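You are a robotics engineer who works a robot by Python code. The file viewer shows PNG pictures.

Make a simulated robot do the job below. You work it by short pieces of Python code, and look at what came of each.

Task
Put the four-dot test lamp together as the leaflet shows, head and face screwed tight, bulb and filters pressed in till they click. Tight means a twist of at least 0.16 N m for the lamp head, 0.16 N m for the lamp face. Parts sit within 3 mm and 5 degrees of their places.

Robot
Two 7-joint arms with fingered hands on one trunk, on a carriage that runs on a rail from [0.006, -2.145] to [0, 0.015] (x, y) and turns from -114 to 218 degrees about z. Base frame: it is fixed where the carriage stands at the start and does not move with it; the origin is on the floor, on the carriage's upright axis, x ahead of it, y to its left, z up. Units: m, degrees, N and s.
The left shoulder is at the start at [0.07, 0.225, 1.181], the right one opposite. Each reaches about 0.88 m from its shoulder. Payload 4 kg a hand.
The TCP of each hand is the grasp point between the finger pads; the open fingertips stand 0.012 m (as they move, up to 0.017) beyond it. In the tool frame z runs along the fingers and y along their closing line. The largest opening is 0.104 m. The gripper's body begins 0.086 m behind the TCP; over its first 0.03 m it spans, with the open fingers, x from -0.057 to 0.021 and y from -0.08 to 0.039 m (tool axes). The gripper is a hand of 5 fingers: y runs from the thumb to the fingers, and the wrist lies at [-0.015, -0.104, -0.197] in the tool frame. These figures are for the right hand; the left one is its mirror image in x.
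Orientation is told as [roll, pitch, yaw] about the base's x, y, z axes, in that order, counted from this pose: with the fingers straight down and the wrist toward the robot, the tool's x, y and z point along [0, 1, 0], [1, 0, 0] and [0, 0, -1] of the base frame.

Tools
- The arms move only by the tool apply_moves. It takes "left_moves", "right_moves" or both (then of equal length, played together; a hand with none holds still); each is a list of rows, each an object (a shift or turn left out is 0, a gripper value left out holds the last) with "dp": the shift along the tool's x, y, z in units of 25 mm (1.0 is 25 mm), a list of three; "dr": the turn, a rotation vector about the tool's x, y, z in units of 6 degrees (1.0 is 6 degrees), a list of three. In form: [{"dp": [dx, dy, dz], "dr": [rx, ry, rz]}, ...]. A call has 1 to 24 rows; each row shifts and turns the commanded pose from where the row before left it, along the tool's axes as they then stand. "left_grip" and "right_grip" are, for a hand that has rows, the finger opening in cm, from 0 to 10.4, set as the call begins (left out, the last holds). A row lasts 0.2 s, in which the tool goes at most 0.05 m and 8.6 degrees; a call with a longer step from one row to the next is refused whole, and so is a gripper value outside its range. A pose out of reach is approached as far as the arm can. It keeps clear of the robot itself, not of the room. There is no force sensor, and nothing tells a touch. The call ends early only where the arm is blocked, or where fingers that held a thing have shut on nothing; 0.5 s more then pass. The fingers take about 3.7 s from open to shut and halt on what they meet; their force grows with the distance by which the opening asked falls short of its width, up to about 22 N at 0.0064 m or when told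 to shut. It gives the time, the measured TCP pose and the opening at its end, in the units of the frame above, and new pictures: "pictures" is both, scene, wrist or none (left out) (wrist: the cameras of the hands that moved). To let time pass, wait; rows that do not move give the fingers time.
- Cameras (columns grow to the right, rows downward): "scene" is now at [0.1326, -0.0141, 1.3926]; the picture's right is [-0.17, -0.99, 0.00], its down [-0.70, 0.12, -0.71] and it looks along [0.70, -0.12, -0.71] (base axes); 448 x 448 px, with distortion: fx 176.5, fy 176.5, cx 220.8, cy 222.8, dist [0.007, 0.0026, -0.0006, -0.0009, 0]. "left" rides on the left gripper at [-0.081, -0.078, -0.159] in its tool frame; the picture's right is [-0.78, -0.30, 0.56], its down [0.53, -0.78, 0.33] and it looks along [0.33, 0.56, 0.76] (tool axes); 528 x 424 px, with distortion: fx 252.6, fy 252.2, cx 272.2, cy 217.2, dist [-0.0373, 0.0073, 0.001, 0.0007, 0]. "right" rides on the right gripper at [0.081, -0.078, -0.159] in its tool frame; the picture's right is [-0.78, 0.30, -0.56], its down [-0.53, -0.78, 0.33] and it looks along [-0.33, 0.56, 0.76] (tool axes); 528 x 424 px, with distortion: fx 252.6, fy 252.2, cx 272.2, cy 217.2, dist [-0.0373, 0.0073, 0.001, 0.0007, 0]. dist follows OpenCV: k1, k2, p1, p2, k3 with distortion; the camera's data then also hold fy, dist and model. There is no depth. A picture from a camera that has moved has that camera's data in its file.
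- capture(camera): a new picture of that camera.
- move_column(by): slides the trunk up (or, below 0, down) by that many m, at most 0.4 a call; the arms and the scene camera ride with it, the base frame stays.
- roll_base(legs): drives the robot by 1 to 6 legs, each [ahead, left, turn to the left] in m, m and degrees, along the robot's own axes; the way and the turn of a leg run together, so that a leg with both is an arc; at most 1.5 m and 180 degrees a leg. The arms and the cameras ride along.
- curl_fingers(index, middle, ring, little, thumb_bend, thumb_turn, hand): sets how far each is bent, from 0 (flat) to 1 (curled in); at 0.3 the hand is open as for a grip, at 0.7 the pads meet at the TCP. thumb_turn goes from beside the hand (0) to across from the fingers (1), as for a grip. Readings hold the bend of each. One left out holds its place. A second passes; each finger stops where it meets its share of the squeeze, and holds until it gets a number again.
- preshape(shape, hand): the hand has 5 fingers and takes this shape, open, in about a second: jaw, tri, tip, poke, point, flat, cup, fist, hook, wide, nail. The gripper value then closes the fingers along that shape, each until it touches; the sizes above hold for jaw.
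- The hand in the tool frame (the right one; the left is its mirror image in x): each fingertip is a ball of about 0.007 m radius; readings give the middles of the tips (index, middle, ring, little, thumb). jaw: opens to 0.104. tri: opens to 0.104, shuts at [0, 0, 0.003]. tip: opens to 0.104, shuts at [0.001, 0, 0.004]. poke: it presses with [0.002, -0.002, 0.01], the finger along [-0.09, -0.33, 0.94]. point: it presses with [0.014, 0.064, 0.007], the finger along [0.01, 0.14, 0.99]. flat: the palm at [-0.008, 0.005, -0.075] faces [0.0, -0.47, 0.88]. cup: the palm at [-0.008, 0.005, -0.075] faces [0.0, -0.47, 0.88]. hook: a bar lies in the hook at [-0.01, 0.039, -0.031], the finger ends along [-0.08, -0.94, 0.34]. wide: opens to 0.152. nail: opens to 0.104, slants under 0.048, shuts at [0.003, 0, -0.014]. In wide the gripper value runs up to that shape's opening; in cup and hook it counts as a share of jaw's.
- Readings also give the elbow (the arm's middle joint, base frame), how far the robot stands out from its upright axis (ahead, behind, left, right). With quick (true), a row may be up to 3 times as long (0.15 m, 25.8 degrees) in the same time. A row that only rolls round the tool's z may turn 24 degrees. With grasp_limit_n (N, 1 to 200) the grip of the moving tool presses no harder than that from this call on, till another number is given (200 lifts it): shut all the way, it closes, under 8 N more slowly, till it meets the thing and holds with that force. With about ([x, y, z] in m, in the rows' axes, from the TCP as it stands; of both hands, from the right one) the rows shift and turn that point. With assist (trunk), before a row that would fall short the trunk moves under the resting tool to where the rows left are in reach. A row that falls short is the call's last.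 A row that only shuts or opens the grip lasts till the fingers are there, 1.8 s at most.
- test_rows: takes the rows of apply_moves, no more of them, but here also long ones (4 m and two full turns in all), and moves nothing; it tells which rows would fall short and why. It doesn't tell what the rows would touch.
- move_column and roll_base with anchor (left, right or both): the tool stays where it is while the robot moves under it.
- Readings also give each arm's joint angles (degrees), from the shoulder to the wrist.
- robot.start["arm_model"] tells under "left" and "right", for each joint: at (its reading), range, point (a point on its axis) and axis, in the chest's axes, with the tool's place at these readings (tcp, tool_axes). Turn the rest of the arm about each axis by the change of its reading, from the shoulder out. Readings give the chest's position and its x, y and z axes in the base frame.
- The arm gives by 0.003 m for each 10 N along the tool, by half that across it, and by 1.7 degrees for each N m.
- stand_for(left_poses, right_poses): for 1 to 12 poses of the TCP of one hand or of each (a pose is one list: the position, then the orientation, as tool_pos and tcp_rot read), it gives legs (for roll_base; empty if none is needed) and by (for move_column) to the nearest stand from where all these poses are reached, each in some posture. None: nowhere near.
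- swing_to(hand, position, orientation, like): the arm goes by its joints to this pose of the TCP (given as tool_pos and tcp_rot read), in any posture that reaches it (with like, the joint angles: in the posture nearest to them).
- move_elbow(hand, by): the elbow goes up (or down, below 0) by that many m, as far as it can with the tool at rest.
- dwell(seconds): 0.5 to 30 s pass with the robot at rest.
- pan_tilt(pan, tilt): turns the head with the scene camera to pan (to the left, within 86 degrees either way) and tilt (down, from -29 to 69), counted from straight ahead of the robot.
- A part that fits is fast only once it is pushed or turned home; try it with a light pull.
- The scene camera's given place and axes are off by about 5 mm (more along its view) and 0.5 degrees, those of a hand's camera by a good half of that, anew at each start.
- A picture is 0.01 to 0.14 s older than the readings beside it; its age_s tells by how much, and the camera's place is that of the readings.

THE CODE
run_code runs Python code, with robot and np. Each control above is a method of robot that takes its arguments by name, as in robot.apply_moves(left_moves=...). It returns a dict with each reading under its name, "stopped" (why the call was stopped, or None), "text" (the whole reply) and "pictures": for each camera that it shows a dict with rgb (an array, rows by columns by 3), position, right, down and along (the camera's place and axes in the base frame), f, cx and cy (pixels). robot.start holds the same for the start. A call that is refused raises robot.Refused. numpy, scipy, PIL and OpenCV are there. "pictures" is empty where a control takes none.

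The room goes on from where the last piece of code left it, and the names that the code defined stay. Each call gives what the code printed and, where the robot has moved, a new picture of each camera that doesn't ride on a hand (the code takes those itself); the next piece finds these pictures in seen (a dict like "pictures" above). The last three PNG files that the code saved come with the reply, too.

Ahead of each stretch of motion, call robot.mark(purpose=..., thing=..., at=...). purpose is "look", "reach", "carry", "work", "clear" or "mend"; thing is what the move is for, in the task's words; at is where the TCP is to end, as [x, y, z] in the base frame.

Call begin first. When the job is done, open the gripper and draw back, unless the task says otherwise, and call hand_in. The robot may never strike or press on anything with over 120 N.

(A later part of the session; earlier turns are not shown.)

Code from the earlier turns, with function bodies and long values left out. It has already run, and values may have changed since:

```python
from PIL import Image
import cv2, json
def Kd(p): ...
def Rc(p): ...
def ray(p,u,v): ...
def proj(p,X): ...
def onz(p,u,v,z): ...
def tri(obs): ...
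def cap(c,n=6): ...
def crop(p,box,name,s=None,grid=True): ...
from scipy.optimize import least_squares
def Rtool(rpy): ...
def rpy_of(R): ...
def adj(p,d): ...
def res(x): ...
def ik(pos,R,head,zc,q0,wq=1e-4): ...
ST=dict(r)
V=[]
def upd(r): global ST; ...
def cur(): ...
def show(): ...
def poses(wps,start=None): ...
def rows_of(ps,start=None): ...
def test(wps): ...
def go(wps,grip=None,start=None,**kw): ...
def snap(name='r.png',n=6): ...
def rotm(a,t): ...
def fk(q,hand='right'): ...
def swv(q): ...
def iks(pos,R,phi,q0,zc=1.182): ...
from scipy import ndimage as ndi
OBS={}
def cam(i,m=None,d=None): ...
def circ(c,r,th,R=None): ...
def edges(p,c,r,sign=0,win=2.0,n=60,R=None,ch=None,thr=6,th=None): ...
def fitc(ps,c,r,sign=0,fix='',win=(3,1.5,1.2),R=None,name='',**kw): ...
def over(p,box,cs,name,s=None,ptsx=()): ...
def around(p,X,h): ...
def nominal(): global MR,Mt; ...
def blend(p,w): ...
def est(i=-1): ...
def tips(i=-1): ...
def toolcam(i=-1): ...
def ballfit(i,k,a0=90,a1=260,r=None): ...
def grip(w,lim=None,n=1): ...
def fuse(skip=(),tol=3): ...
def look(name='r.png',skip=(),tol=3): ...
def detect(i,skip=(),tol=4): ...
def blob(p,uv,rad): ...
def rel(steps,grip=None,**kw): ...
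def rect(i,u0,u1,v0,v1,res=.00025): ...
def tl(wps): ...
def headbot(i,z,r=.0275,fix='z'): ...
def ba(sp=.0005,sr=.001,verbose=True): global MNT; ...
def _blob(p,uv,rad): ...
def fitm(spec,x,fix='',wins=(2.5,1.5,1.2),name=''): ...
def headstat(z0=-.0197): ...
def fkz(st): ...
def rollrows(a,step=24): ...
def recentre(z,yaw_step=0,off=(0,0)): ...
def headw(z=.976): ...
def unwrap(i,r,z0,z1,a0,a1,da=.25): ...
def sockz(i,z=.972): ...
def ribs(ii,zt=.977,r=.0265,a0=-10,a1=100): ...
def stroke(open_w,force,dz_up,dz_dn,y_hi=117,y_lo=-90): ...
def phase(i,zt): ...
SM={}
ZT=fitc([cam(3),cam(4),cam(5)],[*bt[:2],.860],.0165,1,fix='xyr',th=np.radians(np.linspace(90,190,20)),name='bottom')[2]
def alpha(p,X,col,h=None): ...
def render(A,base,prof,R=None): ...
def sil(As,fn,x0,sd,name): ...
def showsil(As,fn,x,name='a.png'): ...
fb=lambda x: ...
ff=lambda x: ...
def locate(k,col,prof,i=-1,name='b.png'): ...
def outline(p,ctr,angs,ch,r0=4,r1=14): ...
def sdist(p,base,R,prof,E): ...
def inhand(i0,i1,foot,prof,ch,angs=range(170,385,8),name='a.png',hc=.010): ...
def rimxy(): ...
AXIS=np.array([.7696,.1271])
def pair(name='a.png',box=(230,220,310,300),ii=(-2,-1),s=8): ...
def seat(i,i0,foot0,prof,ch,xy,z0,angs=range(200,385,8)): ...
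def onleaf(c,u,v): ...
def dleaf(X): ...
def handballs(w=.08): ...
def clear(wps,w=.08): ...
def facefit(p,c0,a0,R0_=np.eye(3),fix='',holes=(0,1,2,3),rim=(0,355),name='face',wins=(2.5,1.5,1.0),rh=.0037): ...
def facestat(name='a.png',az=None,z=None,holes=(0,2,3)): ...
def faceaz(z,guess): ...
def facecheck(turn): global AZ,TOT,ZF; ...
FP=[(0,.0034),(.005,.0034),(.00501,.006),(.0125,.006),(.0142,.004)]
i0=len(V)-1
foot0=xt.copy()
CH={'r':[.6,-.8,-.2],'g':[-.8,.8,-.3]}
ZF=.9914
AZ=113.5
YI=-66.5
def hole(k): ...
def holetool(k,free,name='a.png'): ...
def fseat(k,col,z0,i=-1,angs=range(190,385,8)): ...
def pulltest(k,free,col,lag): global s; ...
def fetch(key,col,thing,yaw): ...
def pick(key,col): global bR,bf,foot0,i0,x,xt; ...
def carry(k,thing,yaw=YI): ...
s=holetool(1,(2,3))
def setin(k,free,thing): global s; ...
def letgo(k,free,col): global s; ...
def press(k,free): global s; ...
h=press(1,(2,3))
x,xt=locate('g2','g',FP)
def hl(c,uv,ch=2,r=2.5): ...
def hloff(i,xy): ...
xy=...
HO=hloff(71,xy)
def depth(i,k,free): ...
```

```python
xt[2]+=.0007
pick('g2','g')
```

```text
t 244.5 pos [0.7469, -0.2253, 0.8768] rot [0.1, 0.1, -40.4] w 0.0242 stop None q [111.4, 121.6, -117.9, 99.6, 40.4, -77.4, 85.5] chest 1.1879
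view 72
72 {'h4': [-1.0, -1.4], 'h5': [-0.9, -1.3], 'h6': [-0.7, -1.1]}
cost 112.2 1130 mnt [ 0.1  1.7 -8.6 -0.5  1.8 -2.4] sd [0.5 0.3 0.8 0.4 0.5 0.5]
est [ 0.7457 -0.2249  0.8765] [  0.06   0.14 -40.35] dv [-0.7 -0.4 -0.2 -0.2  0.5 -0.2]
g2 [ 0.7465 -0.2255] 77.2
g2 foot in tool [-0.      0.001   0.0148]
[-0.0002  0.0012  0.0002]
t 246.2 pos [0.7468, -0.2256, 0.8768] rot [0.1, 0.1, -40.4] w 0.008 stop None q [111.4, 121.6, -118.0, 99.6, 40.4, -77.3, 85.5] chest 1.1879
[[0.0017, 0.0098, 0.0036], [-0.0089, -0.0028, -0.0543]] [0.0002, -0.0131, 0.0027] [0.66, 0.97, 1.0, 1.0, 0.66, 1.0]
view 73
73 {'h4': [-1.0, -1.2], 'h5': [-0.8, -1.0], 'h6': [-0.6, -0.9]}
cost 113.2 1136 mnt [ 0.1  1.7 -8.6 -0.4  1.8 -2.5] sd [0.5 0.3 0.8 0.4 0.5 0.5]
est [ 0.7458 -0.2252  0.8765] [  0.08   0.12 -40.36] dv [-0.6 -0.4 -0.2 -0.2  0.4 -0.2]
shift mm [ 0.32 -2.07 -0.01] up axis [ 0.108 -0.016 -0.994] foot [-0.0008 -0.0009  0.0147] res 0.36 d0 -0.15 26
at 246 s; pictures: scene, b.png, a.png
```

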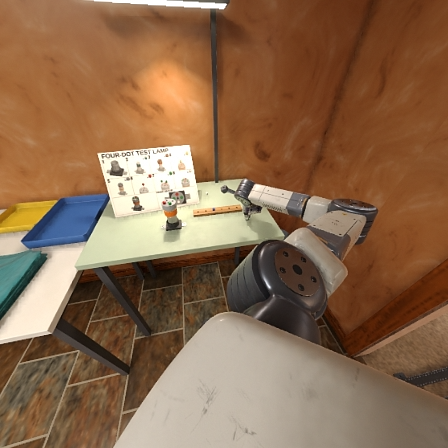

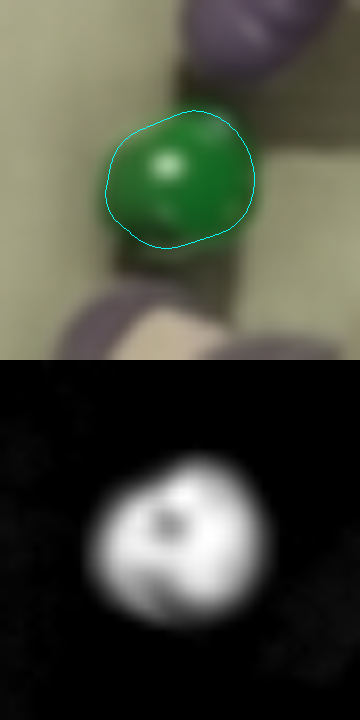

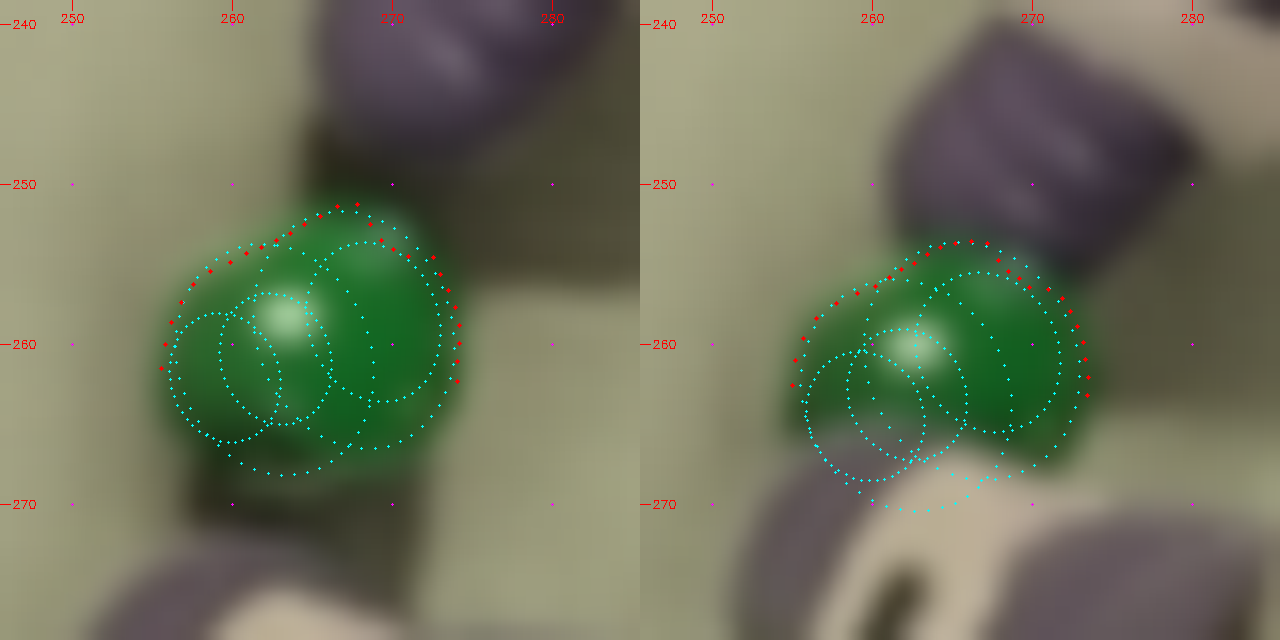

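```python
bf=np.array([.0002,-.001,.0147])
carry(3,'green filter'); print(ST['right_fingertips'])
c=look(None,skip=('h6',)); inhand(i0,len(V)-1,foot0,FP,CH['g'],name='b.png'); s=holetool(3,(3,))
```

```text
leaflet clearance 0.165 (np.int64(19), np.int64(7))
t 250.8 pos [0.7855, 0.1331, 1.0117] rot [-0.1, -0.3, -66.3] w 0.0079 stop None q [105.4, 57.2, -112.3, 64.9, 71.6, -108.2, 125.2] chest 1.1861
  err mm [-0.4  0.  -1.9] rows 20
[[0.0017, 0.0098, 0.0036], [-0.009, -0.0024, -0.059], [-0.0246, -0.0048, -0.0656], [-0.0368, -0.0049, -0.0703], [0.0002, -0.0131, 0.0027]]
view 74
74 {'h1': [-0.2, 0.2], 'h2': [-0.1, 0.2], 'h4': [-0.0, 0.3], 'h5': [-0.0, 0.3], 'Lr': [-0.3, 0.1], 'Lg1': [-0.3, 0.1], 'Lg2': [-0.2, 0.1], 'Lw': [-0.2, -0.1], 'Ig': [-0.4, 0.2], 'Pg1': [-0.5, 0.1]}
cost 116.2 1156 mnt [ 0.1  1.7 -8.6 -0.4  1.8 -2.6] sd [0.5 0.3 0.8 0.4 0.5 0.5]
est [0.785  0.1329 1.0118] [-3.000e-02 -3.500e-01 -6.627e+01] dv [-0.2 -0.4  0.1 -0.  -0.1  0.9]
shift mm [-0.4  -1.34 -0.09] up axis [-0.277  0.428 -0.86 ] foot [ 0.0024 -0.0046  0.0133] res 1.27 d0 -0.15 26
face [0.7699 0.1269 0.9914] [113.5   0.    0. ] [11, 49] 0.19
hole in tool [ 0.0013 -0.0007  0.0204] minus foot [0.0011 0.0003 0.0057]
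at 251 s; pictures: scene, b.png, a.png
```

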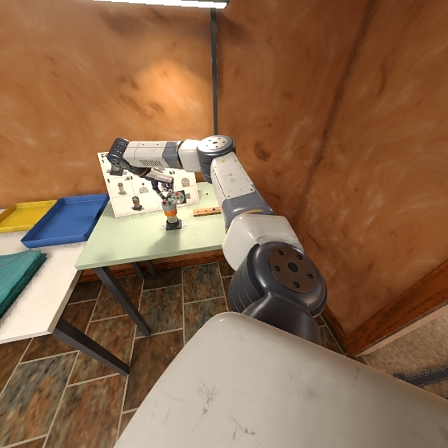

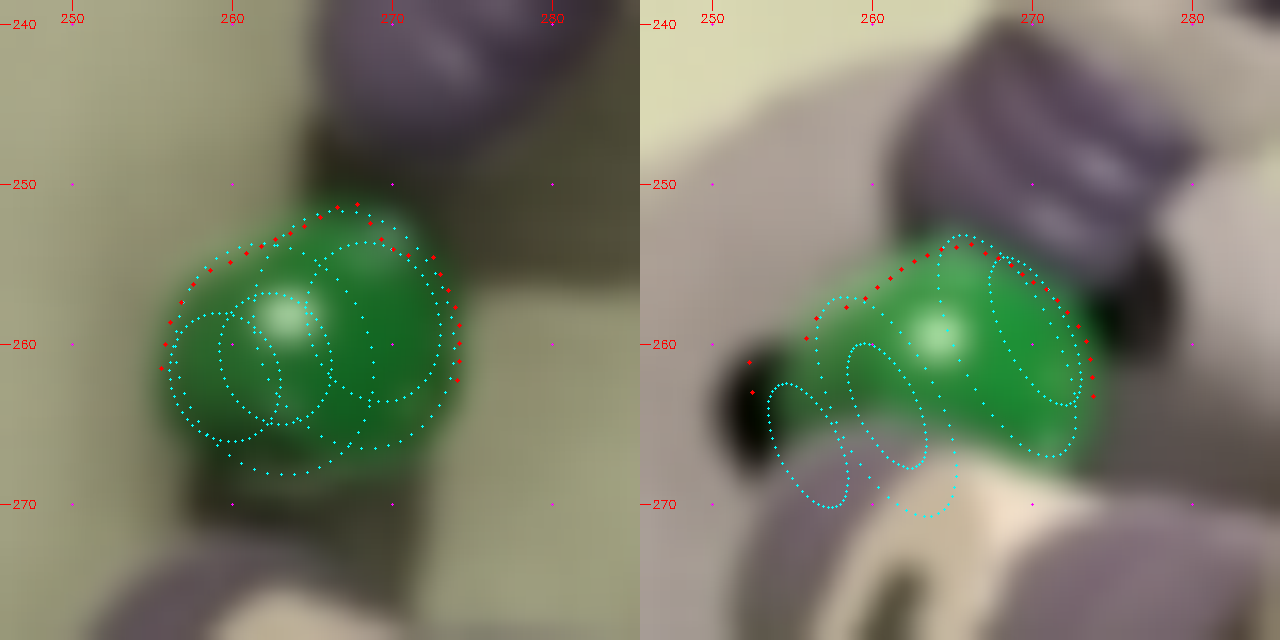

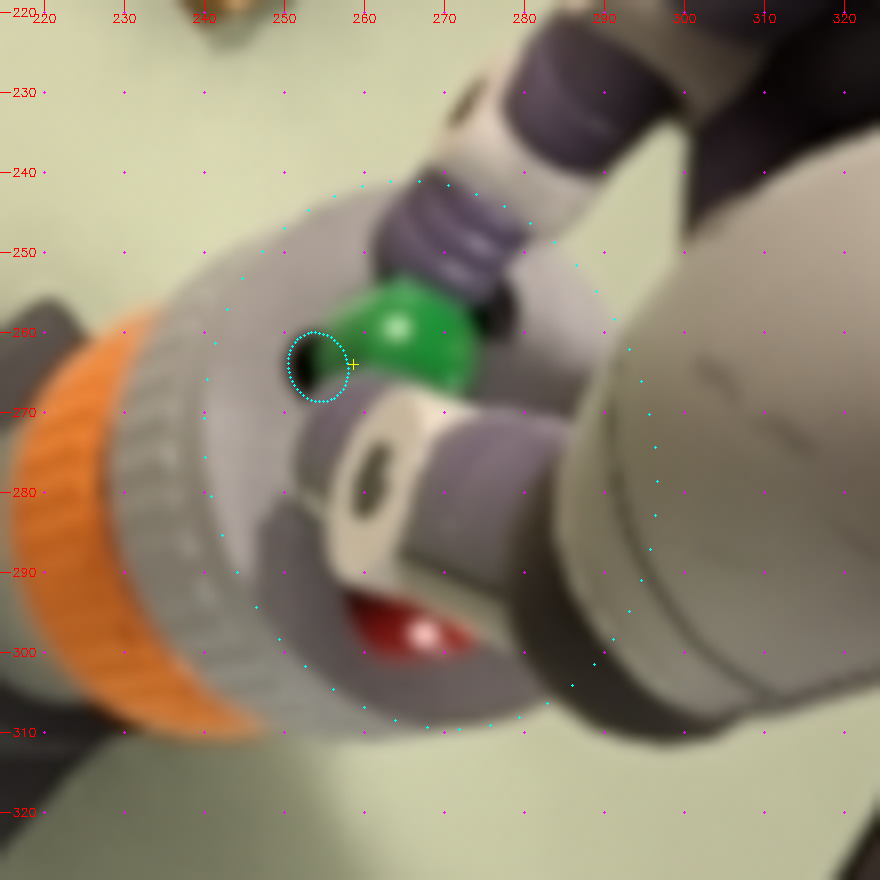

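```python
_holetool=holetool
def holetool(k,free,name='a.png'):
    if free: return _holetool(k,free,name)
    c=cam(-1); t,R=est(); H=hole(k)+[-.0001,-.0001,0]; s=R.T@(H-t); print('hole in tool',s.round(4),'minus foot',(s-bf).round(4))
    over(c,around(c,np.r_[AXIS,ZF],55),[[*AXIS,ZF,.0296],[*H,.0037],[*hole(2),.0037]],name,8,ptsx=[t+R@bf]); return s
for i in (64,65,66,69): facefit(cam(i),np.r_[AXIS,ZF],AZ,fix='zauv',holes=(2,3),wins=(1.5,1.0))
s=holetool(3,())
setin(3,(),'green filter')
```

```text
face [0.7696 0.127  0.9914] [113.5   0.    0. ] [20, 20, 58] 0.11
face [0.7695 0.127  0.9914] [113.5   0.    0. ] [20, 20, 57] 0.11
face [0.7694 0.1269 0.9914] [113.5   0.    0. ] [20, 20, 61] 0.1
face [0.7696 0.1269 0.9914] [113.5   0.    0. ] [20, 20, 59] 0.11
hole in tool [ 0.0009 -0.0009  0.0204] minus foot [0.0007 0.0001 0.0057]
t 251.4 pos [0.785, 0.1319, 1.0088] rot [0.0, -0.3, -66.2] w 0.0079 stop None q [104.9, 57.2, -112.2, 65.0, 71.6, -107.8, 125.5] chest 1.1861
view 75
75 {'h1': [0.6, -0.7], 'h2': [0.5, -0.6], 'h4': [0.5, -0.6], 'h5': [0.4, -0.5], 'Lr': [0.8, -1.0], 'Lg1': [0.8, -0.9], 'Lg2': [0.8, -0.9], 'Lw': [0.7, -1.0], 'Ig': [1.2, -1.2], 'Pg1': [1.3, -1.4]}
cost 119.4 1176 mnt [ 0.1  1.7 -8.6 -0.4  1.8 -2.5] sd [0.5 0.3 0.8 0.4 0.5 0.5]
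est [0.785  0.1328 1.008 ] [ 4.00e-02 -2.50e-01 -6.62e+01] dv [-0.3  0.9 -0.5  0.5  0.6  0.5]
hole in tool [ 0.001  -0.0009  0.0166] minus foot [0.0008 0.0001 0.0019]
t 251.7 pos [0.785, 0.1318, 1.0088] rot [0.0, -0.3, -66.2] w 0.0079 stop None q [104.9, 57.2, -112.2, 65.0, 71.6, -107.8, 125.5] chest 1.1861
view 76
76 {'h1': [0.5, -0.7], 'h2': [0.5, -0.6], 'h4': [0.5, -0.6], 'h5': [0.4, -0.5], 'Lr': [0.8, -1.0], 'Lg1': [0.8, -0.9], 'Lg2': [0.7, -0.9], 'Lw': [0.7, -0.9], 'Ig': [1.1, -1.1], 'Pg1': [1.3, -1.3]}
cost 122.3 1196 mnt [ 0.1  1.7 -8.6 -0.5  1.8 -2.5] sd [0.5 0.3 0.8 0.4 0.5 0.5]
est [0.7849 0.1327 1.0081] [ 4.000e-02 -2.500e-01 -6.622e+01] dv [-0.3  0.9 -0.4  0.6  0.5  0.4]
hole in tool [ 0.0011 -0.001   0.0167] minus foot [0.0009 0.     0.002 ]
Traceback (most recent call last):
  File "code92", line 9, in <module>
    setin(3,(),'green filter')
    ~~~~~^^^^^^^^^^^^^^^^^^^^^
  File "code85", line 9, in setin
    assert np.hypot(*d[:2])<.0008
           ^^^^^^^^^^^^^^^^^^^^^^
AssertionError
at 252 s; pictures: scene, a.png
```

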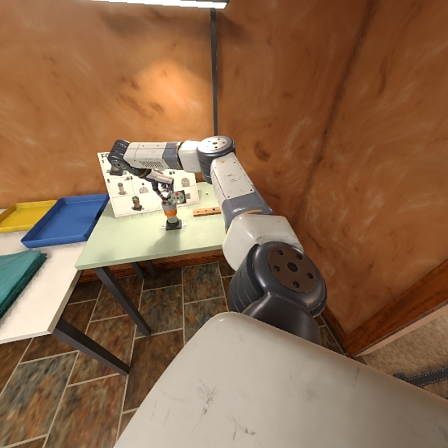

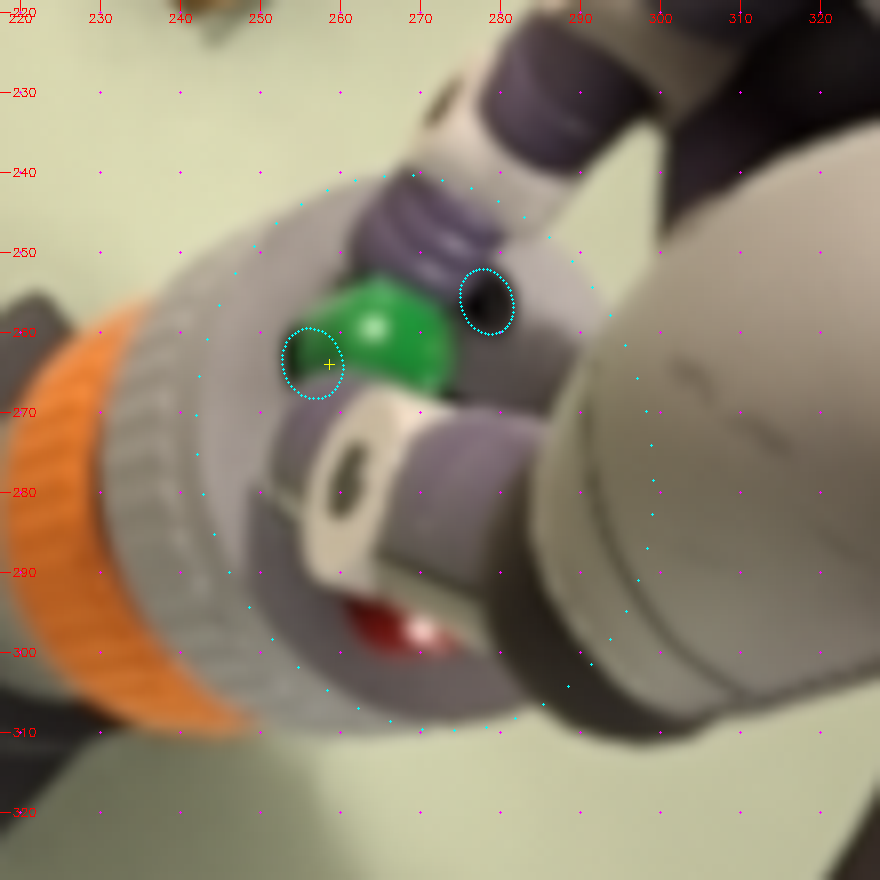

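```python
OBS.pop(76); 
robot.mark(purpose='work',thing='green filter',at=[*[float(v) for v in hole(3)[:2]],1.0035])
rel([([0,0,.0045],4)]); print(ST['right_fingertips'])
c=look(None,skip=('h6',)); s=holetool(3,()); pair('b.png',(240,235,290,285),s=12)
```

```text
t 252.7 pos [0.7855, 0.1331, 1.0066] rot [0.2, -0.2, -66.3] w 0.0079 stop None q [104.5, 57.0, -112.1, 64.5, 71.5, -107.5, 125.5] chest 1.1862
[[0.0017, 0.0098, 0.0036], [-0.009, -0.0024, -0.059], [-0.0246, -0.0048, -0.0656], [-0.0368, -0.0049, -0.0703], [0.0002, -0.0131, 0.0027]]
view 77
77 {'h1': [0.5, 0.3], 'h2': [0.5, 0.4], 'h4': [0.5, 0.5], 'h5': [0.3, 0.6], 'Lr': [1.0, 0.3], 'Lg1': [1.0, 0.3], 'Lg2': [0.9, 0.4], 'Lw': [0.9, 0.2], 'Ig': [1.7, 0.8], 'Pg1': [1.8, 0.5]}
cost 123.0 1196 mnt [ 0.1  1.7 -8.6 -0.4  1.8 -2.6] sd [0.5 0.3 0.8 0.4 0.5 0.5]
est [0.7855 0.1337 1.0068] [  0.18  -0.28 -66.19] dv [ 0.4  0.7 -0.  -0.6 -0.   1.7]
hole in tool [ 0.0001 -0.0003  0.0154] minus foot [-0.0001  0.0007  0.0007]
at 253 s; pictures: scene, a.png, b.png
```

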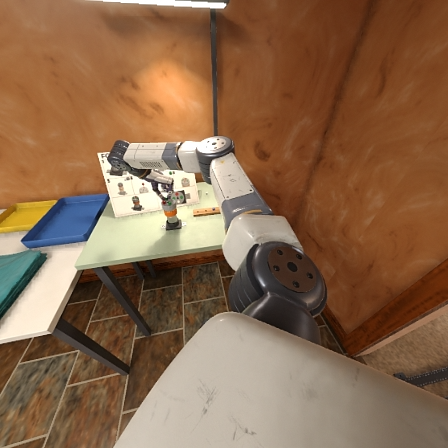

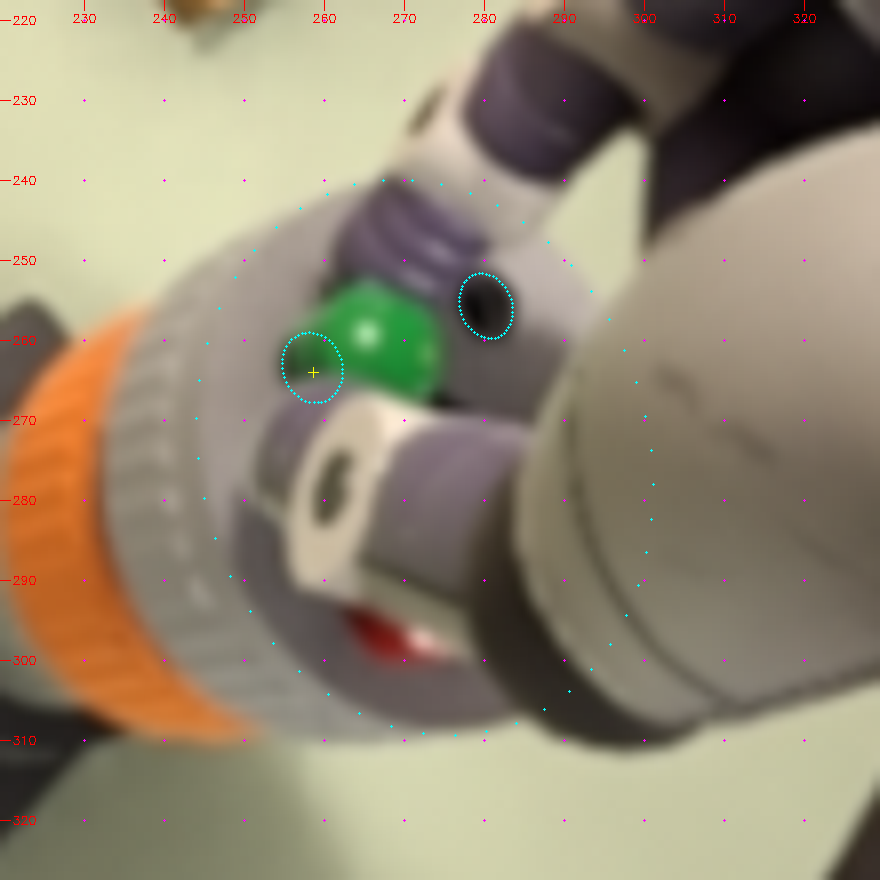

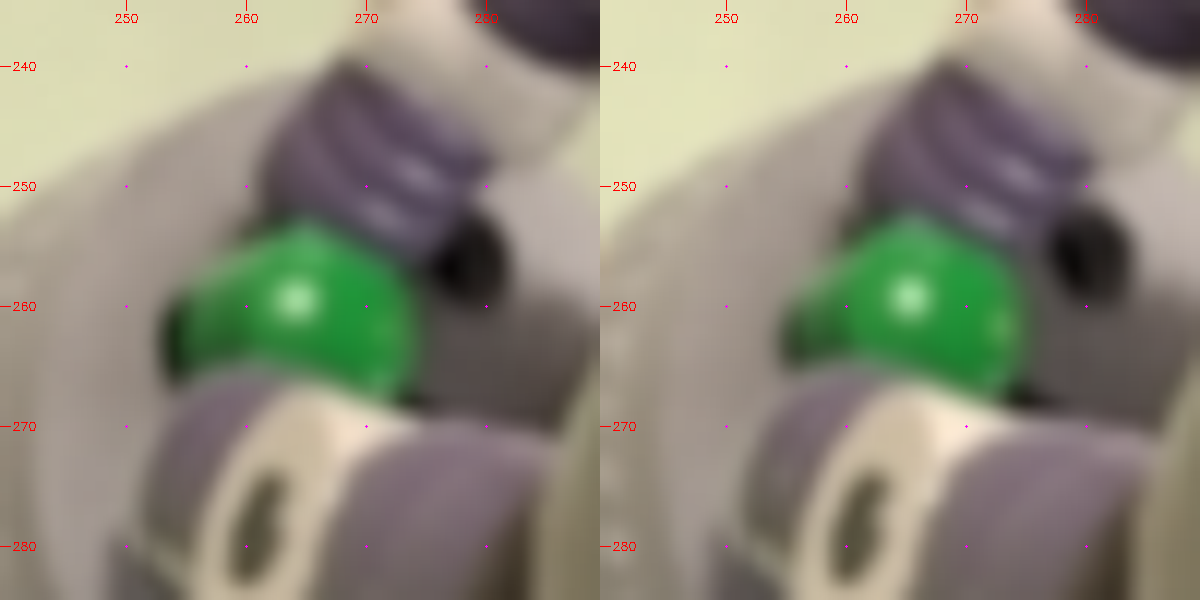

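```python
def enh(i,box=(248,247,280,275),s=14,ch=1,lo=20,hi=170):
    g=V[i]['avg'][...,ch] if ch is not None else V[i]['avg']@np.array([.3,.59,.11]); g=g+1.2*(g-ndi.gaussian_filter(g,1.0))
    w=cv2.resize(g[box[1]:box[3],box[0]:box[2]].astype(np.float32),None,fx=s,fy=s,interpolation=cv2.INTER_LANCZOS4)
    im=cv2.cvtColor(np.clip((w-lo)/(hi-lo)*255,0,255).astype(np.uint8),cv2.COLOR_GRAY2RGB)
    for x in range(250,box[2],5):
        for y in range(250,box[3],5): cv2.circle(im,(int((x-box[0]+.5)*s),int((y-box[1]+.5)*s)),2 if x%10==0 and y%10==0 else 1,(255,0,0),-1)
    cv2.putText(im,str(i),(4,20),0,.7,(255,255,0),2); return im
Image.fromarray(np.vstack([np.hstack([enh(i,ch=None) for i in r_]) for r_ in ((62,64,66),(72,73,74),(75,76,77))])).save('a.png')
```

```text
at 253 s; pictures: a.png
```

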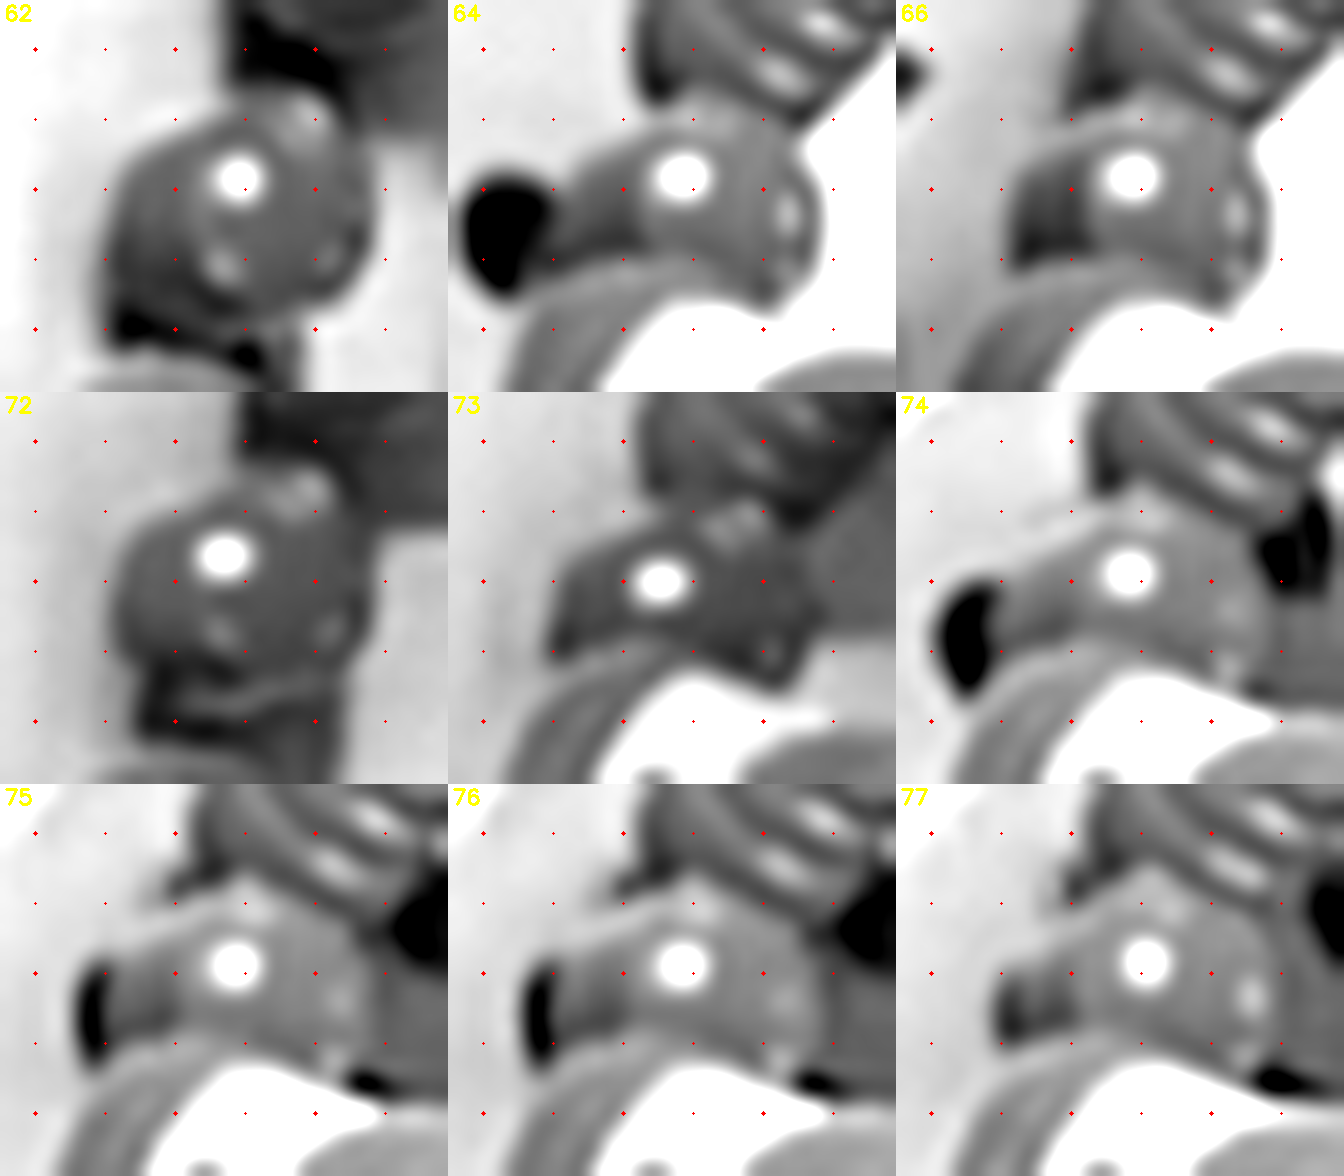

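```python
robot.mark(purpose='mend',thing='green filter',at=[*[float(v) for v in hole(3)[:2]],1.0035])
rel([([0,0,-.005],2),([0,.0005,0],1,[0,5,0])]); print(ST['right_fingertips'])
bf=np.array([-.0011,-.0008,.0145])
c=look(None,skip=('h6',)); s=holetool(3,(2,))
Image.fromarray(np.hstack([enh(i,ch=None) for i in (76,77,78)])).save('b.png')
```

```text
t 253.9 pos [0.7862, 0.1331, 1.0096] rot [5.0, -0.3, -66.3] w 0.0073 stop None q [105.5, 59.7, -111.7, 70.2, 68.9, -106.3, 130.3] chest 1.1861
[[0.0017, 0.0098, 0.0036], [-0.009, -0.0024, -0.059], [-0.0246, -0.0048, -0.0656], [-0.0368, -0.0049, -0.0703], [0.0002, -0.0131, 0.0027]]
view 78
78 {'h1': [-0.2, -0.0], 'h4': [-0.2, -0.1], 'h5': [-0.2, 0.0], 'Lr': [-0.3, -0.1], 'Lg1': [-0.3, -0.1], 'Lg2': [-0.2, -0.1], 'Lw': [-0.3, -0.2], 'Ig': [-0.3, -0.3], 'Pg1': [-0.4, -0.3]}
cost 123.6 1214 mnt [ 0.1  1.7 -8.6 -0.4  1.8 -2.6] sd [0.5 0.3 0.7 0.4 0.5 0.5]
est [0.7863 0.1333 1.0092] [  4.95  -0.29 -66.27] dv [-0.2 -0.1 -0.1 -0.4  0.4  0.1]
face [0.7695 0.1268 0.9914] [113.5   0.    0. ] [20, 43] 0.12
hole in tool [-0.0021 -0.0009  0.0177] minus foot [-0.001  -0.0001  0.0032]
at 254 s; pictures: scene, a.png, b.png
```

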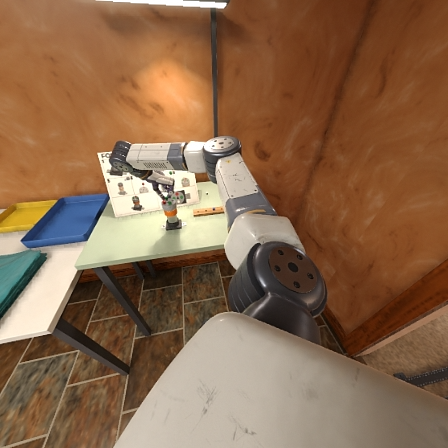

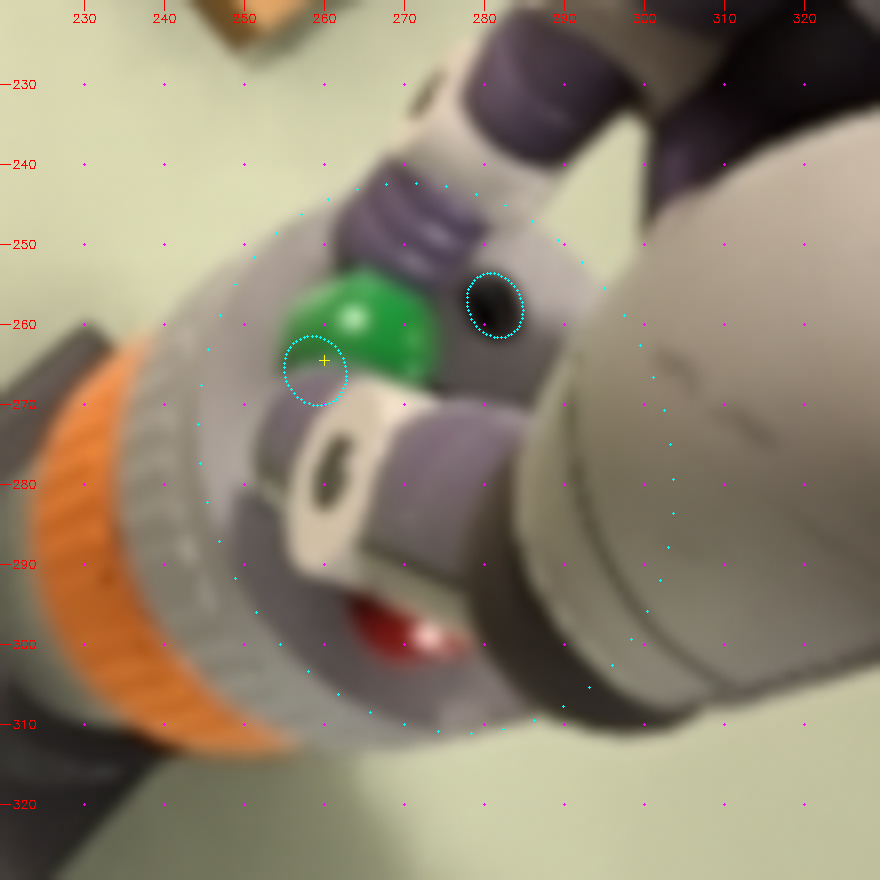

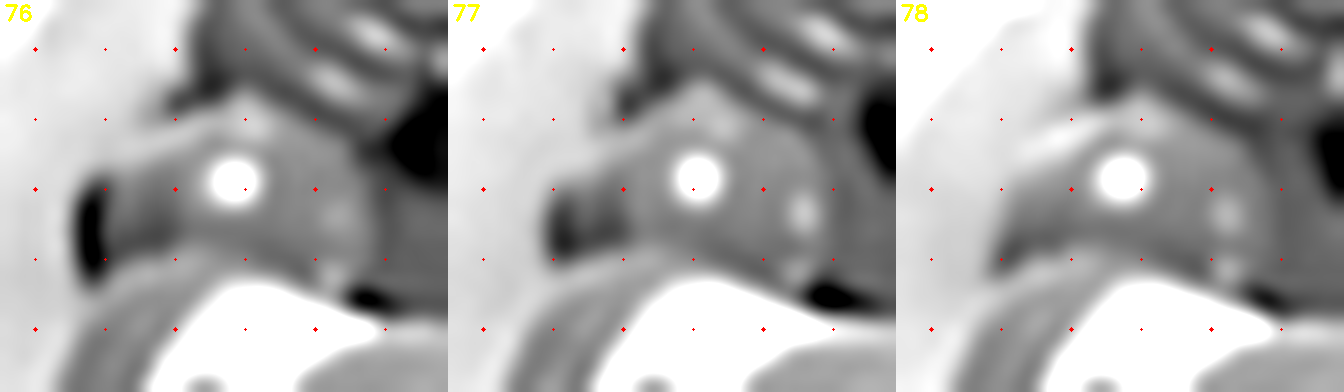

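```python
robot.mark(purpose='work',thing='green filter',at=[*[float(v) for v in hole(3)[:2]],1.0035])
t,R=est(); dn=R.T@np.array([0,0,-1.])
rel([(np.array([-.0007,0,0])+dn*.0012,1),(dn*.0045,4)]); print(ST['right_fingertips'])
c=look(None,skip=('h6',)); s=holetool(3,(2,))
Image.fromarray(np.hstack([enh(i,ch=None) for i in (66,78,79)])).save('b.png')
```

```text
t 255.3 pos [0.7858, 0.1327, 1.003] rot [5.1, -0.3, -66.2] w 0.0074 stop None q [104.8, 59.9, -111.6, 70.6, 68.8, -105.9, 130.8] chest 1.1861
[[0.0017, 0.0098, 0.0036], [-0.009, -0.0024, -0.059], [-0.0246, -0.0048, -0.0656], [-0.0368, -0.0049, -0.0703], [0.0006, -0.0131, 0.0027]]
view 79
79 {'h1': [-0.4, 0.0], 'h2': [-0.4, 0.1], 'h4': [-0.3, 0.0], 'h5': [-0.3, 0.1], 'Lr': [-0.5, 0.0], 'Lg1': [-0.4, -0.0], 'Lg2': [-0.4, -0.0], 'Lw': [-0.4, -0.1], 'Ig': [-0.4, -0.0], 'Pg1': [-0.5, 0.1]}
cost 125.0 1234 mnt [ 0.2  1.7 -8.7 -0.4  1.9 -2.6] sd [0.5 0.3 0.7 0.4 0.5 0.5]
est [0.7852 0.1325 1.0037] [  5.06  -0.3  -66.23] dv [-0.2 -0.1  0.3 -0.6  0.5  0.1]
face [0.7694 0.1269 0.9914] [113.5   0.    0. ] [20, 42] 0.2
hole in tool [-0.0003 -0.0012  0.0123] minus foot [ 0.0008 -0.0004 -0.0022]
at 255 s; pictures: scene, a.png, b.png
```

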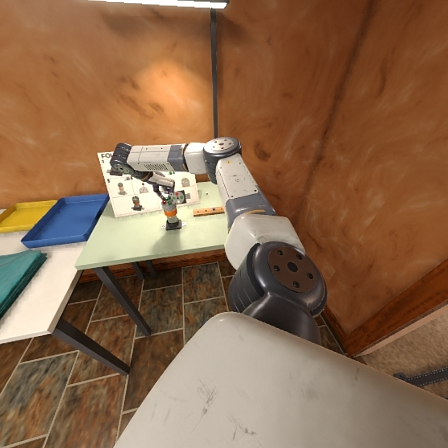

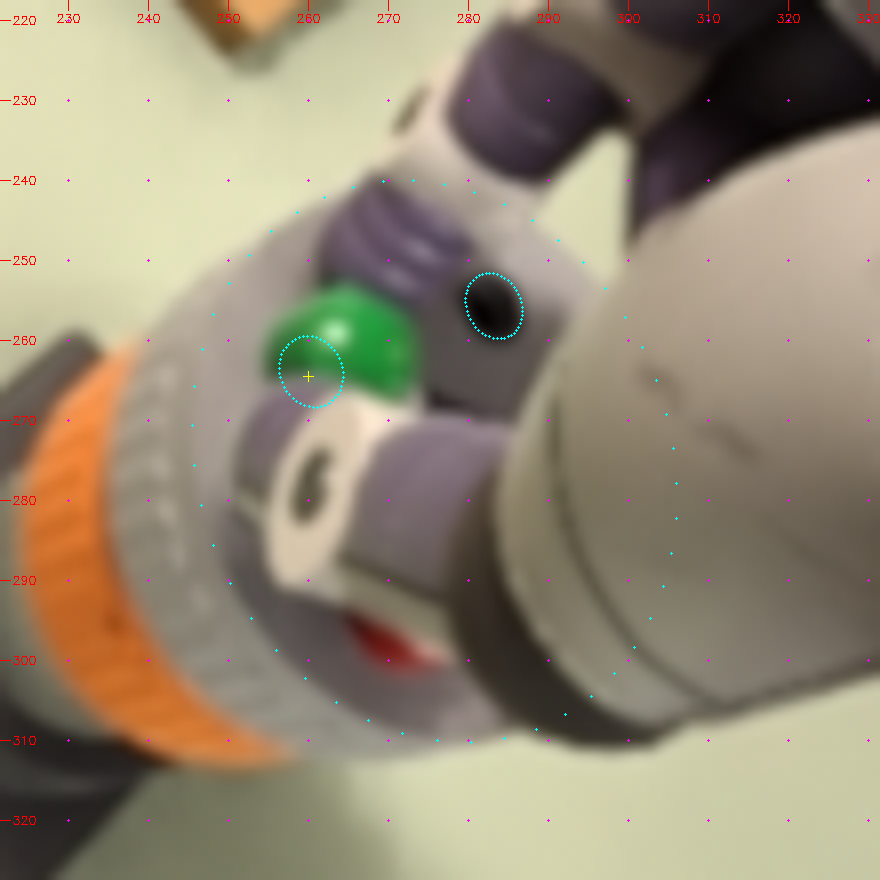

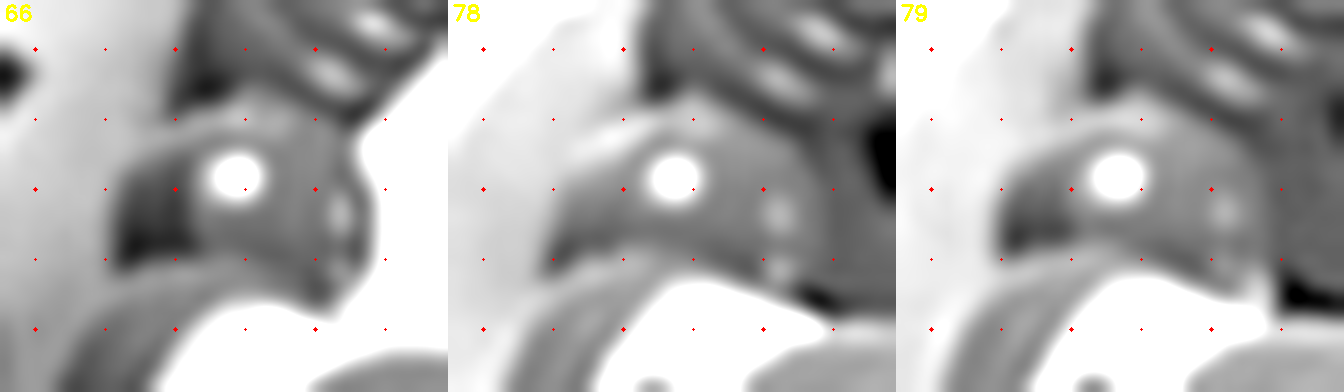

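```python
t,R=est()
rows=[{'dp':[0,0,0]}]+rows_of(poses([(t+[0,0,.007],R,.01),([*hole(3)[:2],1.017],[0,0,YI],.01)],(t,R)),(t,R))
upd(robot.apply_moves(right_moves=rows,right_grip=1.8,grasp_limit_n=200)); show()
c=look(None,skip=('h6',)); s=holetool(3,())
over(c,around(c,hole(3)+[0,0,.006],22),[[*hole(3)[:2],.9885+z,r] for z,r in FP[2:]],'b.png',16); depth(-1,3,(2,))
```

```text
t 257.2 pos [0.785, 0.1327, 1.0178] rot [-0.1, 0.1, -66.3] w 0.0194 stop None q [105.1, 57.2, -110.9, 64.4, 71.2, -108.9, 124.6] chest 1.1853
view 80
80 {'h1': [0.6, -0.0], 'h2': [0.5, -0.0], 'h4': [0.4, 0.0], 'h5': [0.5, 0.1], 'Lr': [0.7, -0.1], 'Lg1': [0.7, -0.1], 'Lg2': [0.7, -0.1], 'Lw': [0.7, -0.1], 'Ig': [1.1, -0.2], 'Pg1': [1.1, -0.2]}
cost 126.5 1254 mnt [ 0.2  1.6 -8.7 -0.4  1.8 -2.6] sd [0.5 0.3 0.7 0.4 0.5 0.5]
est [0.7845 0.1337 1.0167] [ -0.1    0.16 -66.25] dv [ 0.2  0.4 -0.4  0.2 -0.1  0.8]
hole in tool [0.0011 0.0002 0.0253] minus foot [0.0022 0.001  0.0108]
 [0.7694 0.1266 0.9914] [113.5   0.    0. ] [20, 50] 0.2
      view -1 hole 3 depth [1.3] [0.1 0.2]
at 257 s; pictures: scene, a.png, b.png
```

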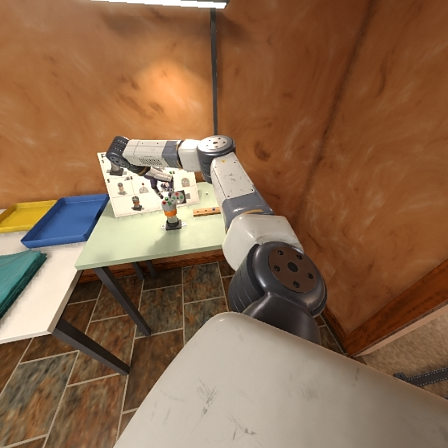

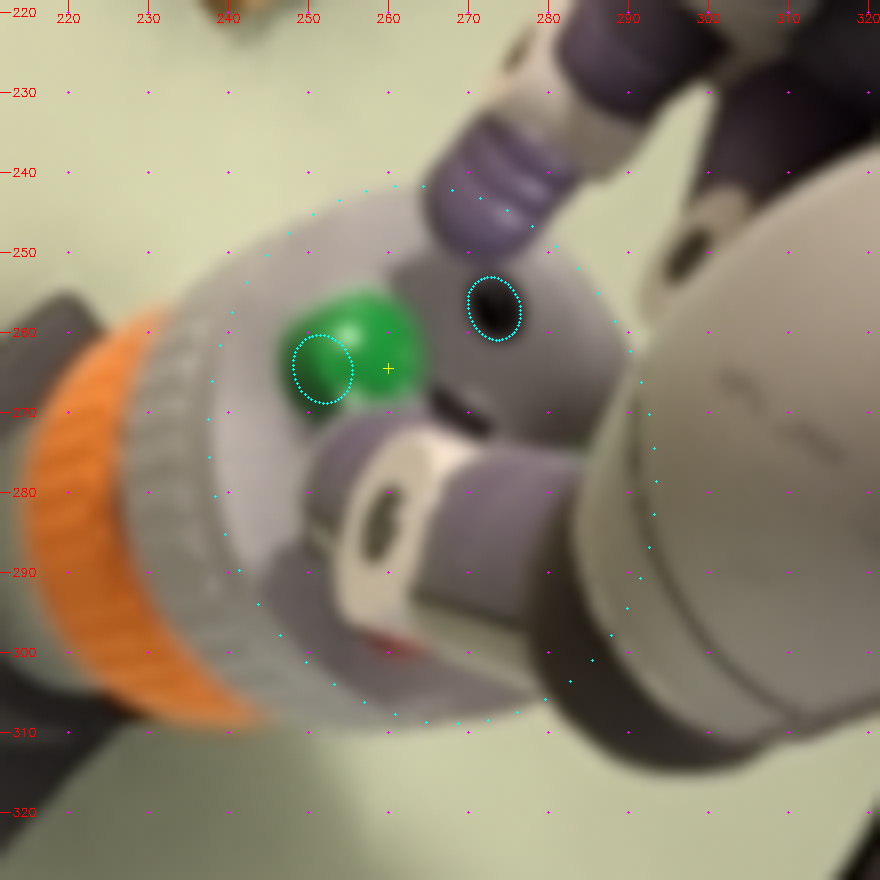

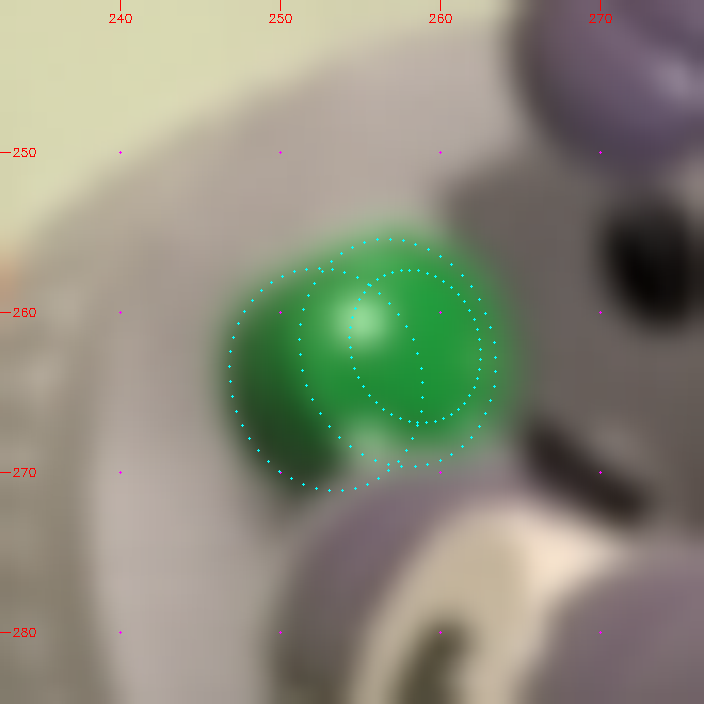

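```python
h=press(3,())
if h<.0203:
    pulltest(3,(),'g',.0065); depth(-2,3,(2,)); depth(-1,3,(2,))
```

```text
t 259.5 pos [0.7873, 0.1332, 1.0114] rot [0.5, 0.2, -66.5] w 0.0 stop None q [104.1, 57.3, -110.5, 64.1, 70.8, -107.9, 124.8] chest 1.1857
[[0.0019, 0.003, 0.0036], [-0.0075, -0.0029, -0.0553], [-0.0253, -0.006, -0.0618], [-0.0382, -0.0068, -0.0686], [-0.002, -0.005, 0.0029]]
view 81
81 {'h1': [0.0, -0.3], 'h2': [0.1, -0.2], 'h4': [0.2, -0.1], 'h5': [0.1, -0.1], 'Lr': [0.1, -0.7], 'Lg1': [0.1, -0.7], 'Lg2': [0.2, -0.7], 'Lw': [0.2, -0.7], 'Ig': [0.4, -1.1], 'Pg1': [0.3, -1.2]}
cost 129.5 1274 mnt [ 0.2  1.7 -8.7 -0.4  1.9 -2.5] sd [0.5 0.3 0.7 0.4 0.5 0.5]
est [0.787  0.1332 1.0108] [  0.35   0.21 -66.34] dv [-0.4  0.3 -0.4 -0.3  0.8  1.3]
hole in tool [-0.0011 -0.0012  0.0194] minus foot [-0.     -0.0004  0.0049]
t 260.6 pos [0.7857, 0.1332, 1.0126] rot [0.0, 0.1, -66.3] w 0.0 stop None q [105.2, 57.0, -112.2, 64.0, 71.8, -107.8, 124.7] chest 1.1868
t 262.6 pos [0.7851, 0.1332, 1.004] rot [0.0, 0.1, -66.3] w 0.0206 stop None q [104.4, 57.2, -112.1, 64.7, 71.9, -107.3, 125.5] chest 1.1868
t 264.1 pos [0.7849, 0.1332, 1.0044] rot [0.0, 0.1, -66.3] w 0.0081 stop None q [104.4, 57.2, -112.1, 64.7, 71.9, -107.3, 125.5] chest 1.1868
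[[0.0002, 0.0119, 0.0042], [-0.0074, -0.0029, -0.0524], [-0.0249, -0.0071, -0.0601], [-0.0358, -0.0069, -0.066], [0.0, -0.0116, 0.0031]]
view 82
82 {'h1': [0.0, -0.3], 'h2': [0.1, -0.3], 'h4': [0.2, -0.2], 'h5': [0.2, -0.3], 'Lr': [0.1, -0.5], 'Lg1': [0.1, -0.5], 'Lg2': [0.2, -0.5], 'Lw': [0.1, -0.5], 'Ig': [0.1, -1.0], 'Pg1': [0.1, -0.9]}
cost 130.9 1294 mnt [ 0.2  1.7 -8.7 -0.4  1.9 -2.5] sd [0.5 0.3 0.7 0.4 0.5 0.5]
est [0.7848 0.1334 1.0044] [-5.000e-02  1.000e-01 -6.628e+01] dv [-0.2  0.1 -0.4  0.2  0.5  0.3]
hole in tool [ 0.0009 -0.0002  0.013 ] minus foot [ 0.002   0.0006 -0.0015]
t 265.6 pos [0.7852, 0.1327, 1.0083] rot [0.1, 0.1, -66.3] w 0.0089 stop None q [104.7, 57.2, -111.9, 64.4, 71.8, -107.6, 125.1] chest 1.1869
[[0.0009, 0.0088, 0.0031], [-0.0084, -0.0028, -0.0548], [-0.0249, -0.0053, -0.0618], [-0.0367, -0.0068, -0.0665], [-0.0007, -0.0102, 0.0028]]
view 83
83 {'h1': [0.0, -0.1], 'h2': [-0.0, -0.0], 'h4': [0.0, -0.1], 'h5': [-0.0, -0.1], 'Lr': [-0.0, -0.2], 'Lg1': [-0.0, -0.1], 'Lg2': [-0.0, -0.1], 'Lw': [-0.0, -0.2], 'Ig': [0.1, -0.2], 'Pg1': [0.0, -0.1]}
cost 131.6 1314 mnt [ 0.2  1.7 -8.7 -0.4  1.9 -2.5] sd [0.5 0.3 0.7 0.4 0.5 0.5]
est [0.7853 0.1334 1.0084] [ 3.000e-02  9.000e-02 -6.626e+01] dv [-0.   0.1 -0.   0.   0.2 -0.1]
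hole in tool [ 0.0005 -0.0004  0.017 ] minus foot [0.0016 0.0004 0.0025]
 [0.7695 0.1267 0.9914] [113.5   0.    0. ] [20, 36] 0.11
      view -2 hole 3 depth [2.7] [0.1 0.2]
 [0.7694 0.1268 0.9914] [113.5   0.    0. ] [16, 46] 0.19
      view -1 hole 3 depth [2.4] [-0.  -0.1]
at 266 s; pictures: scene, c.png, a.png, b.png
```

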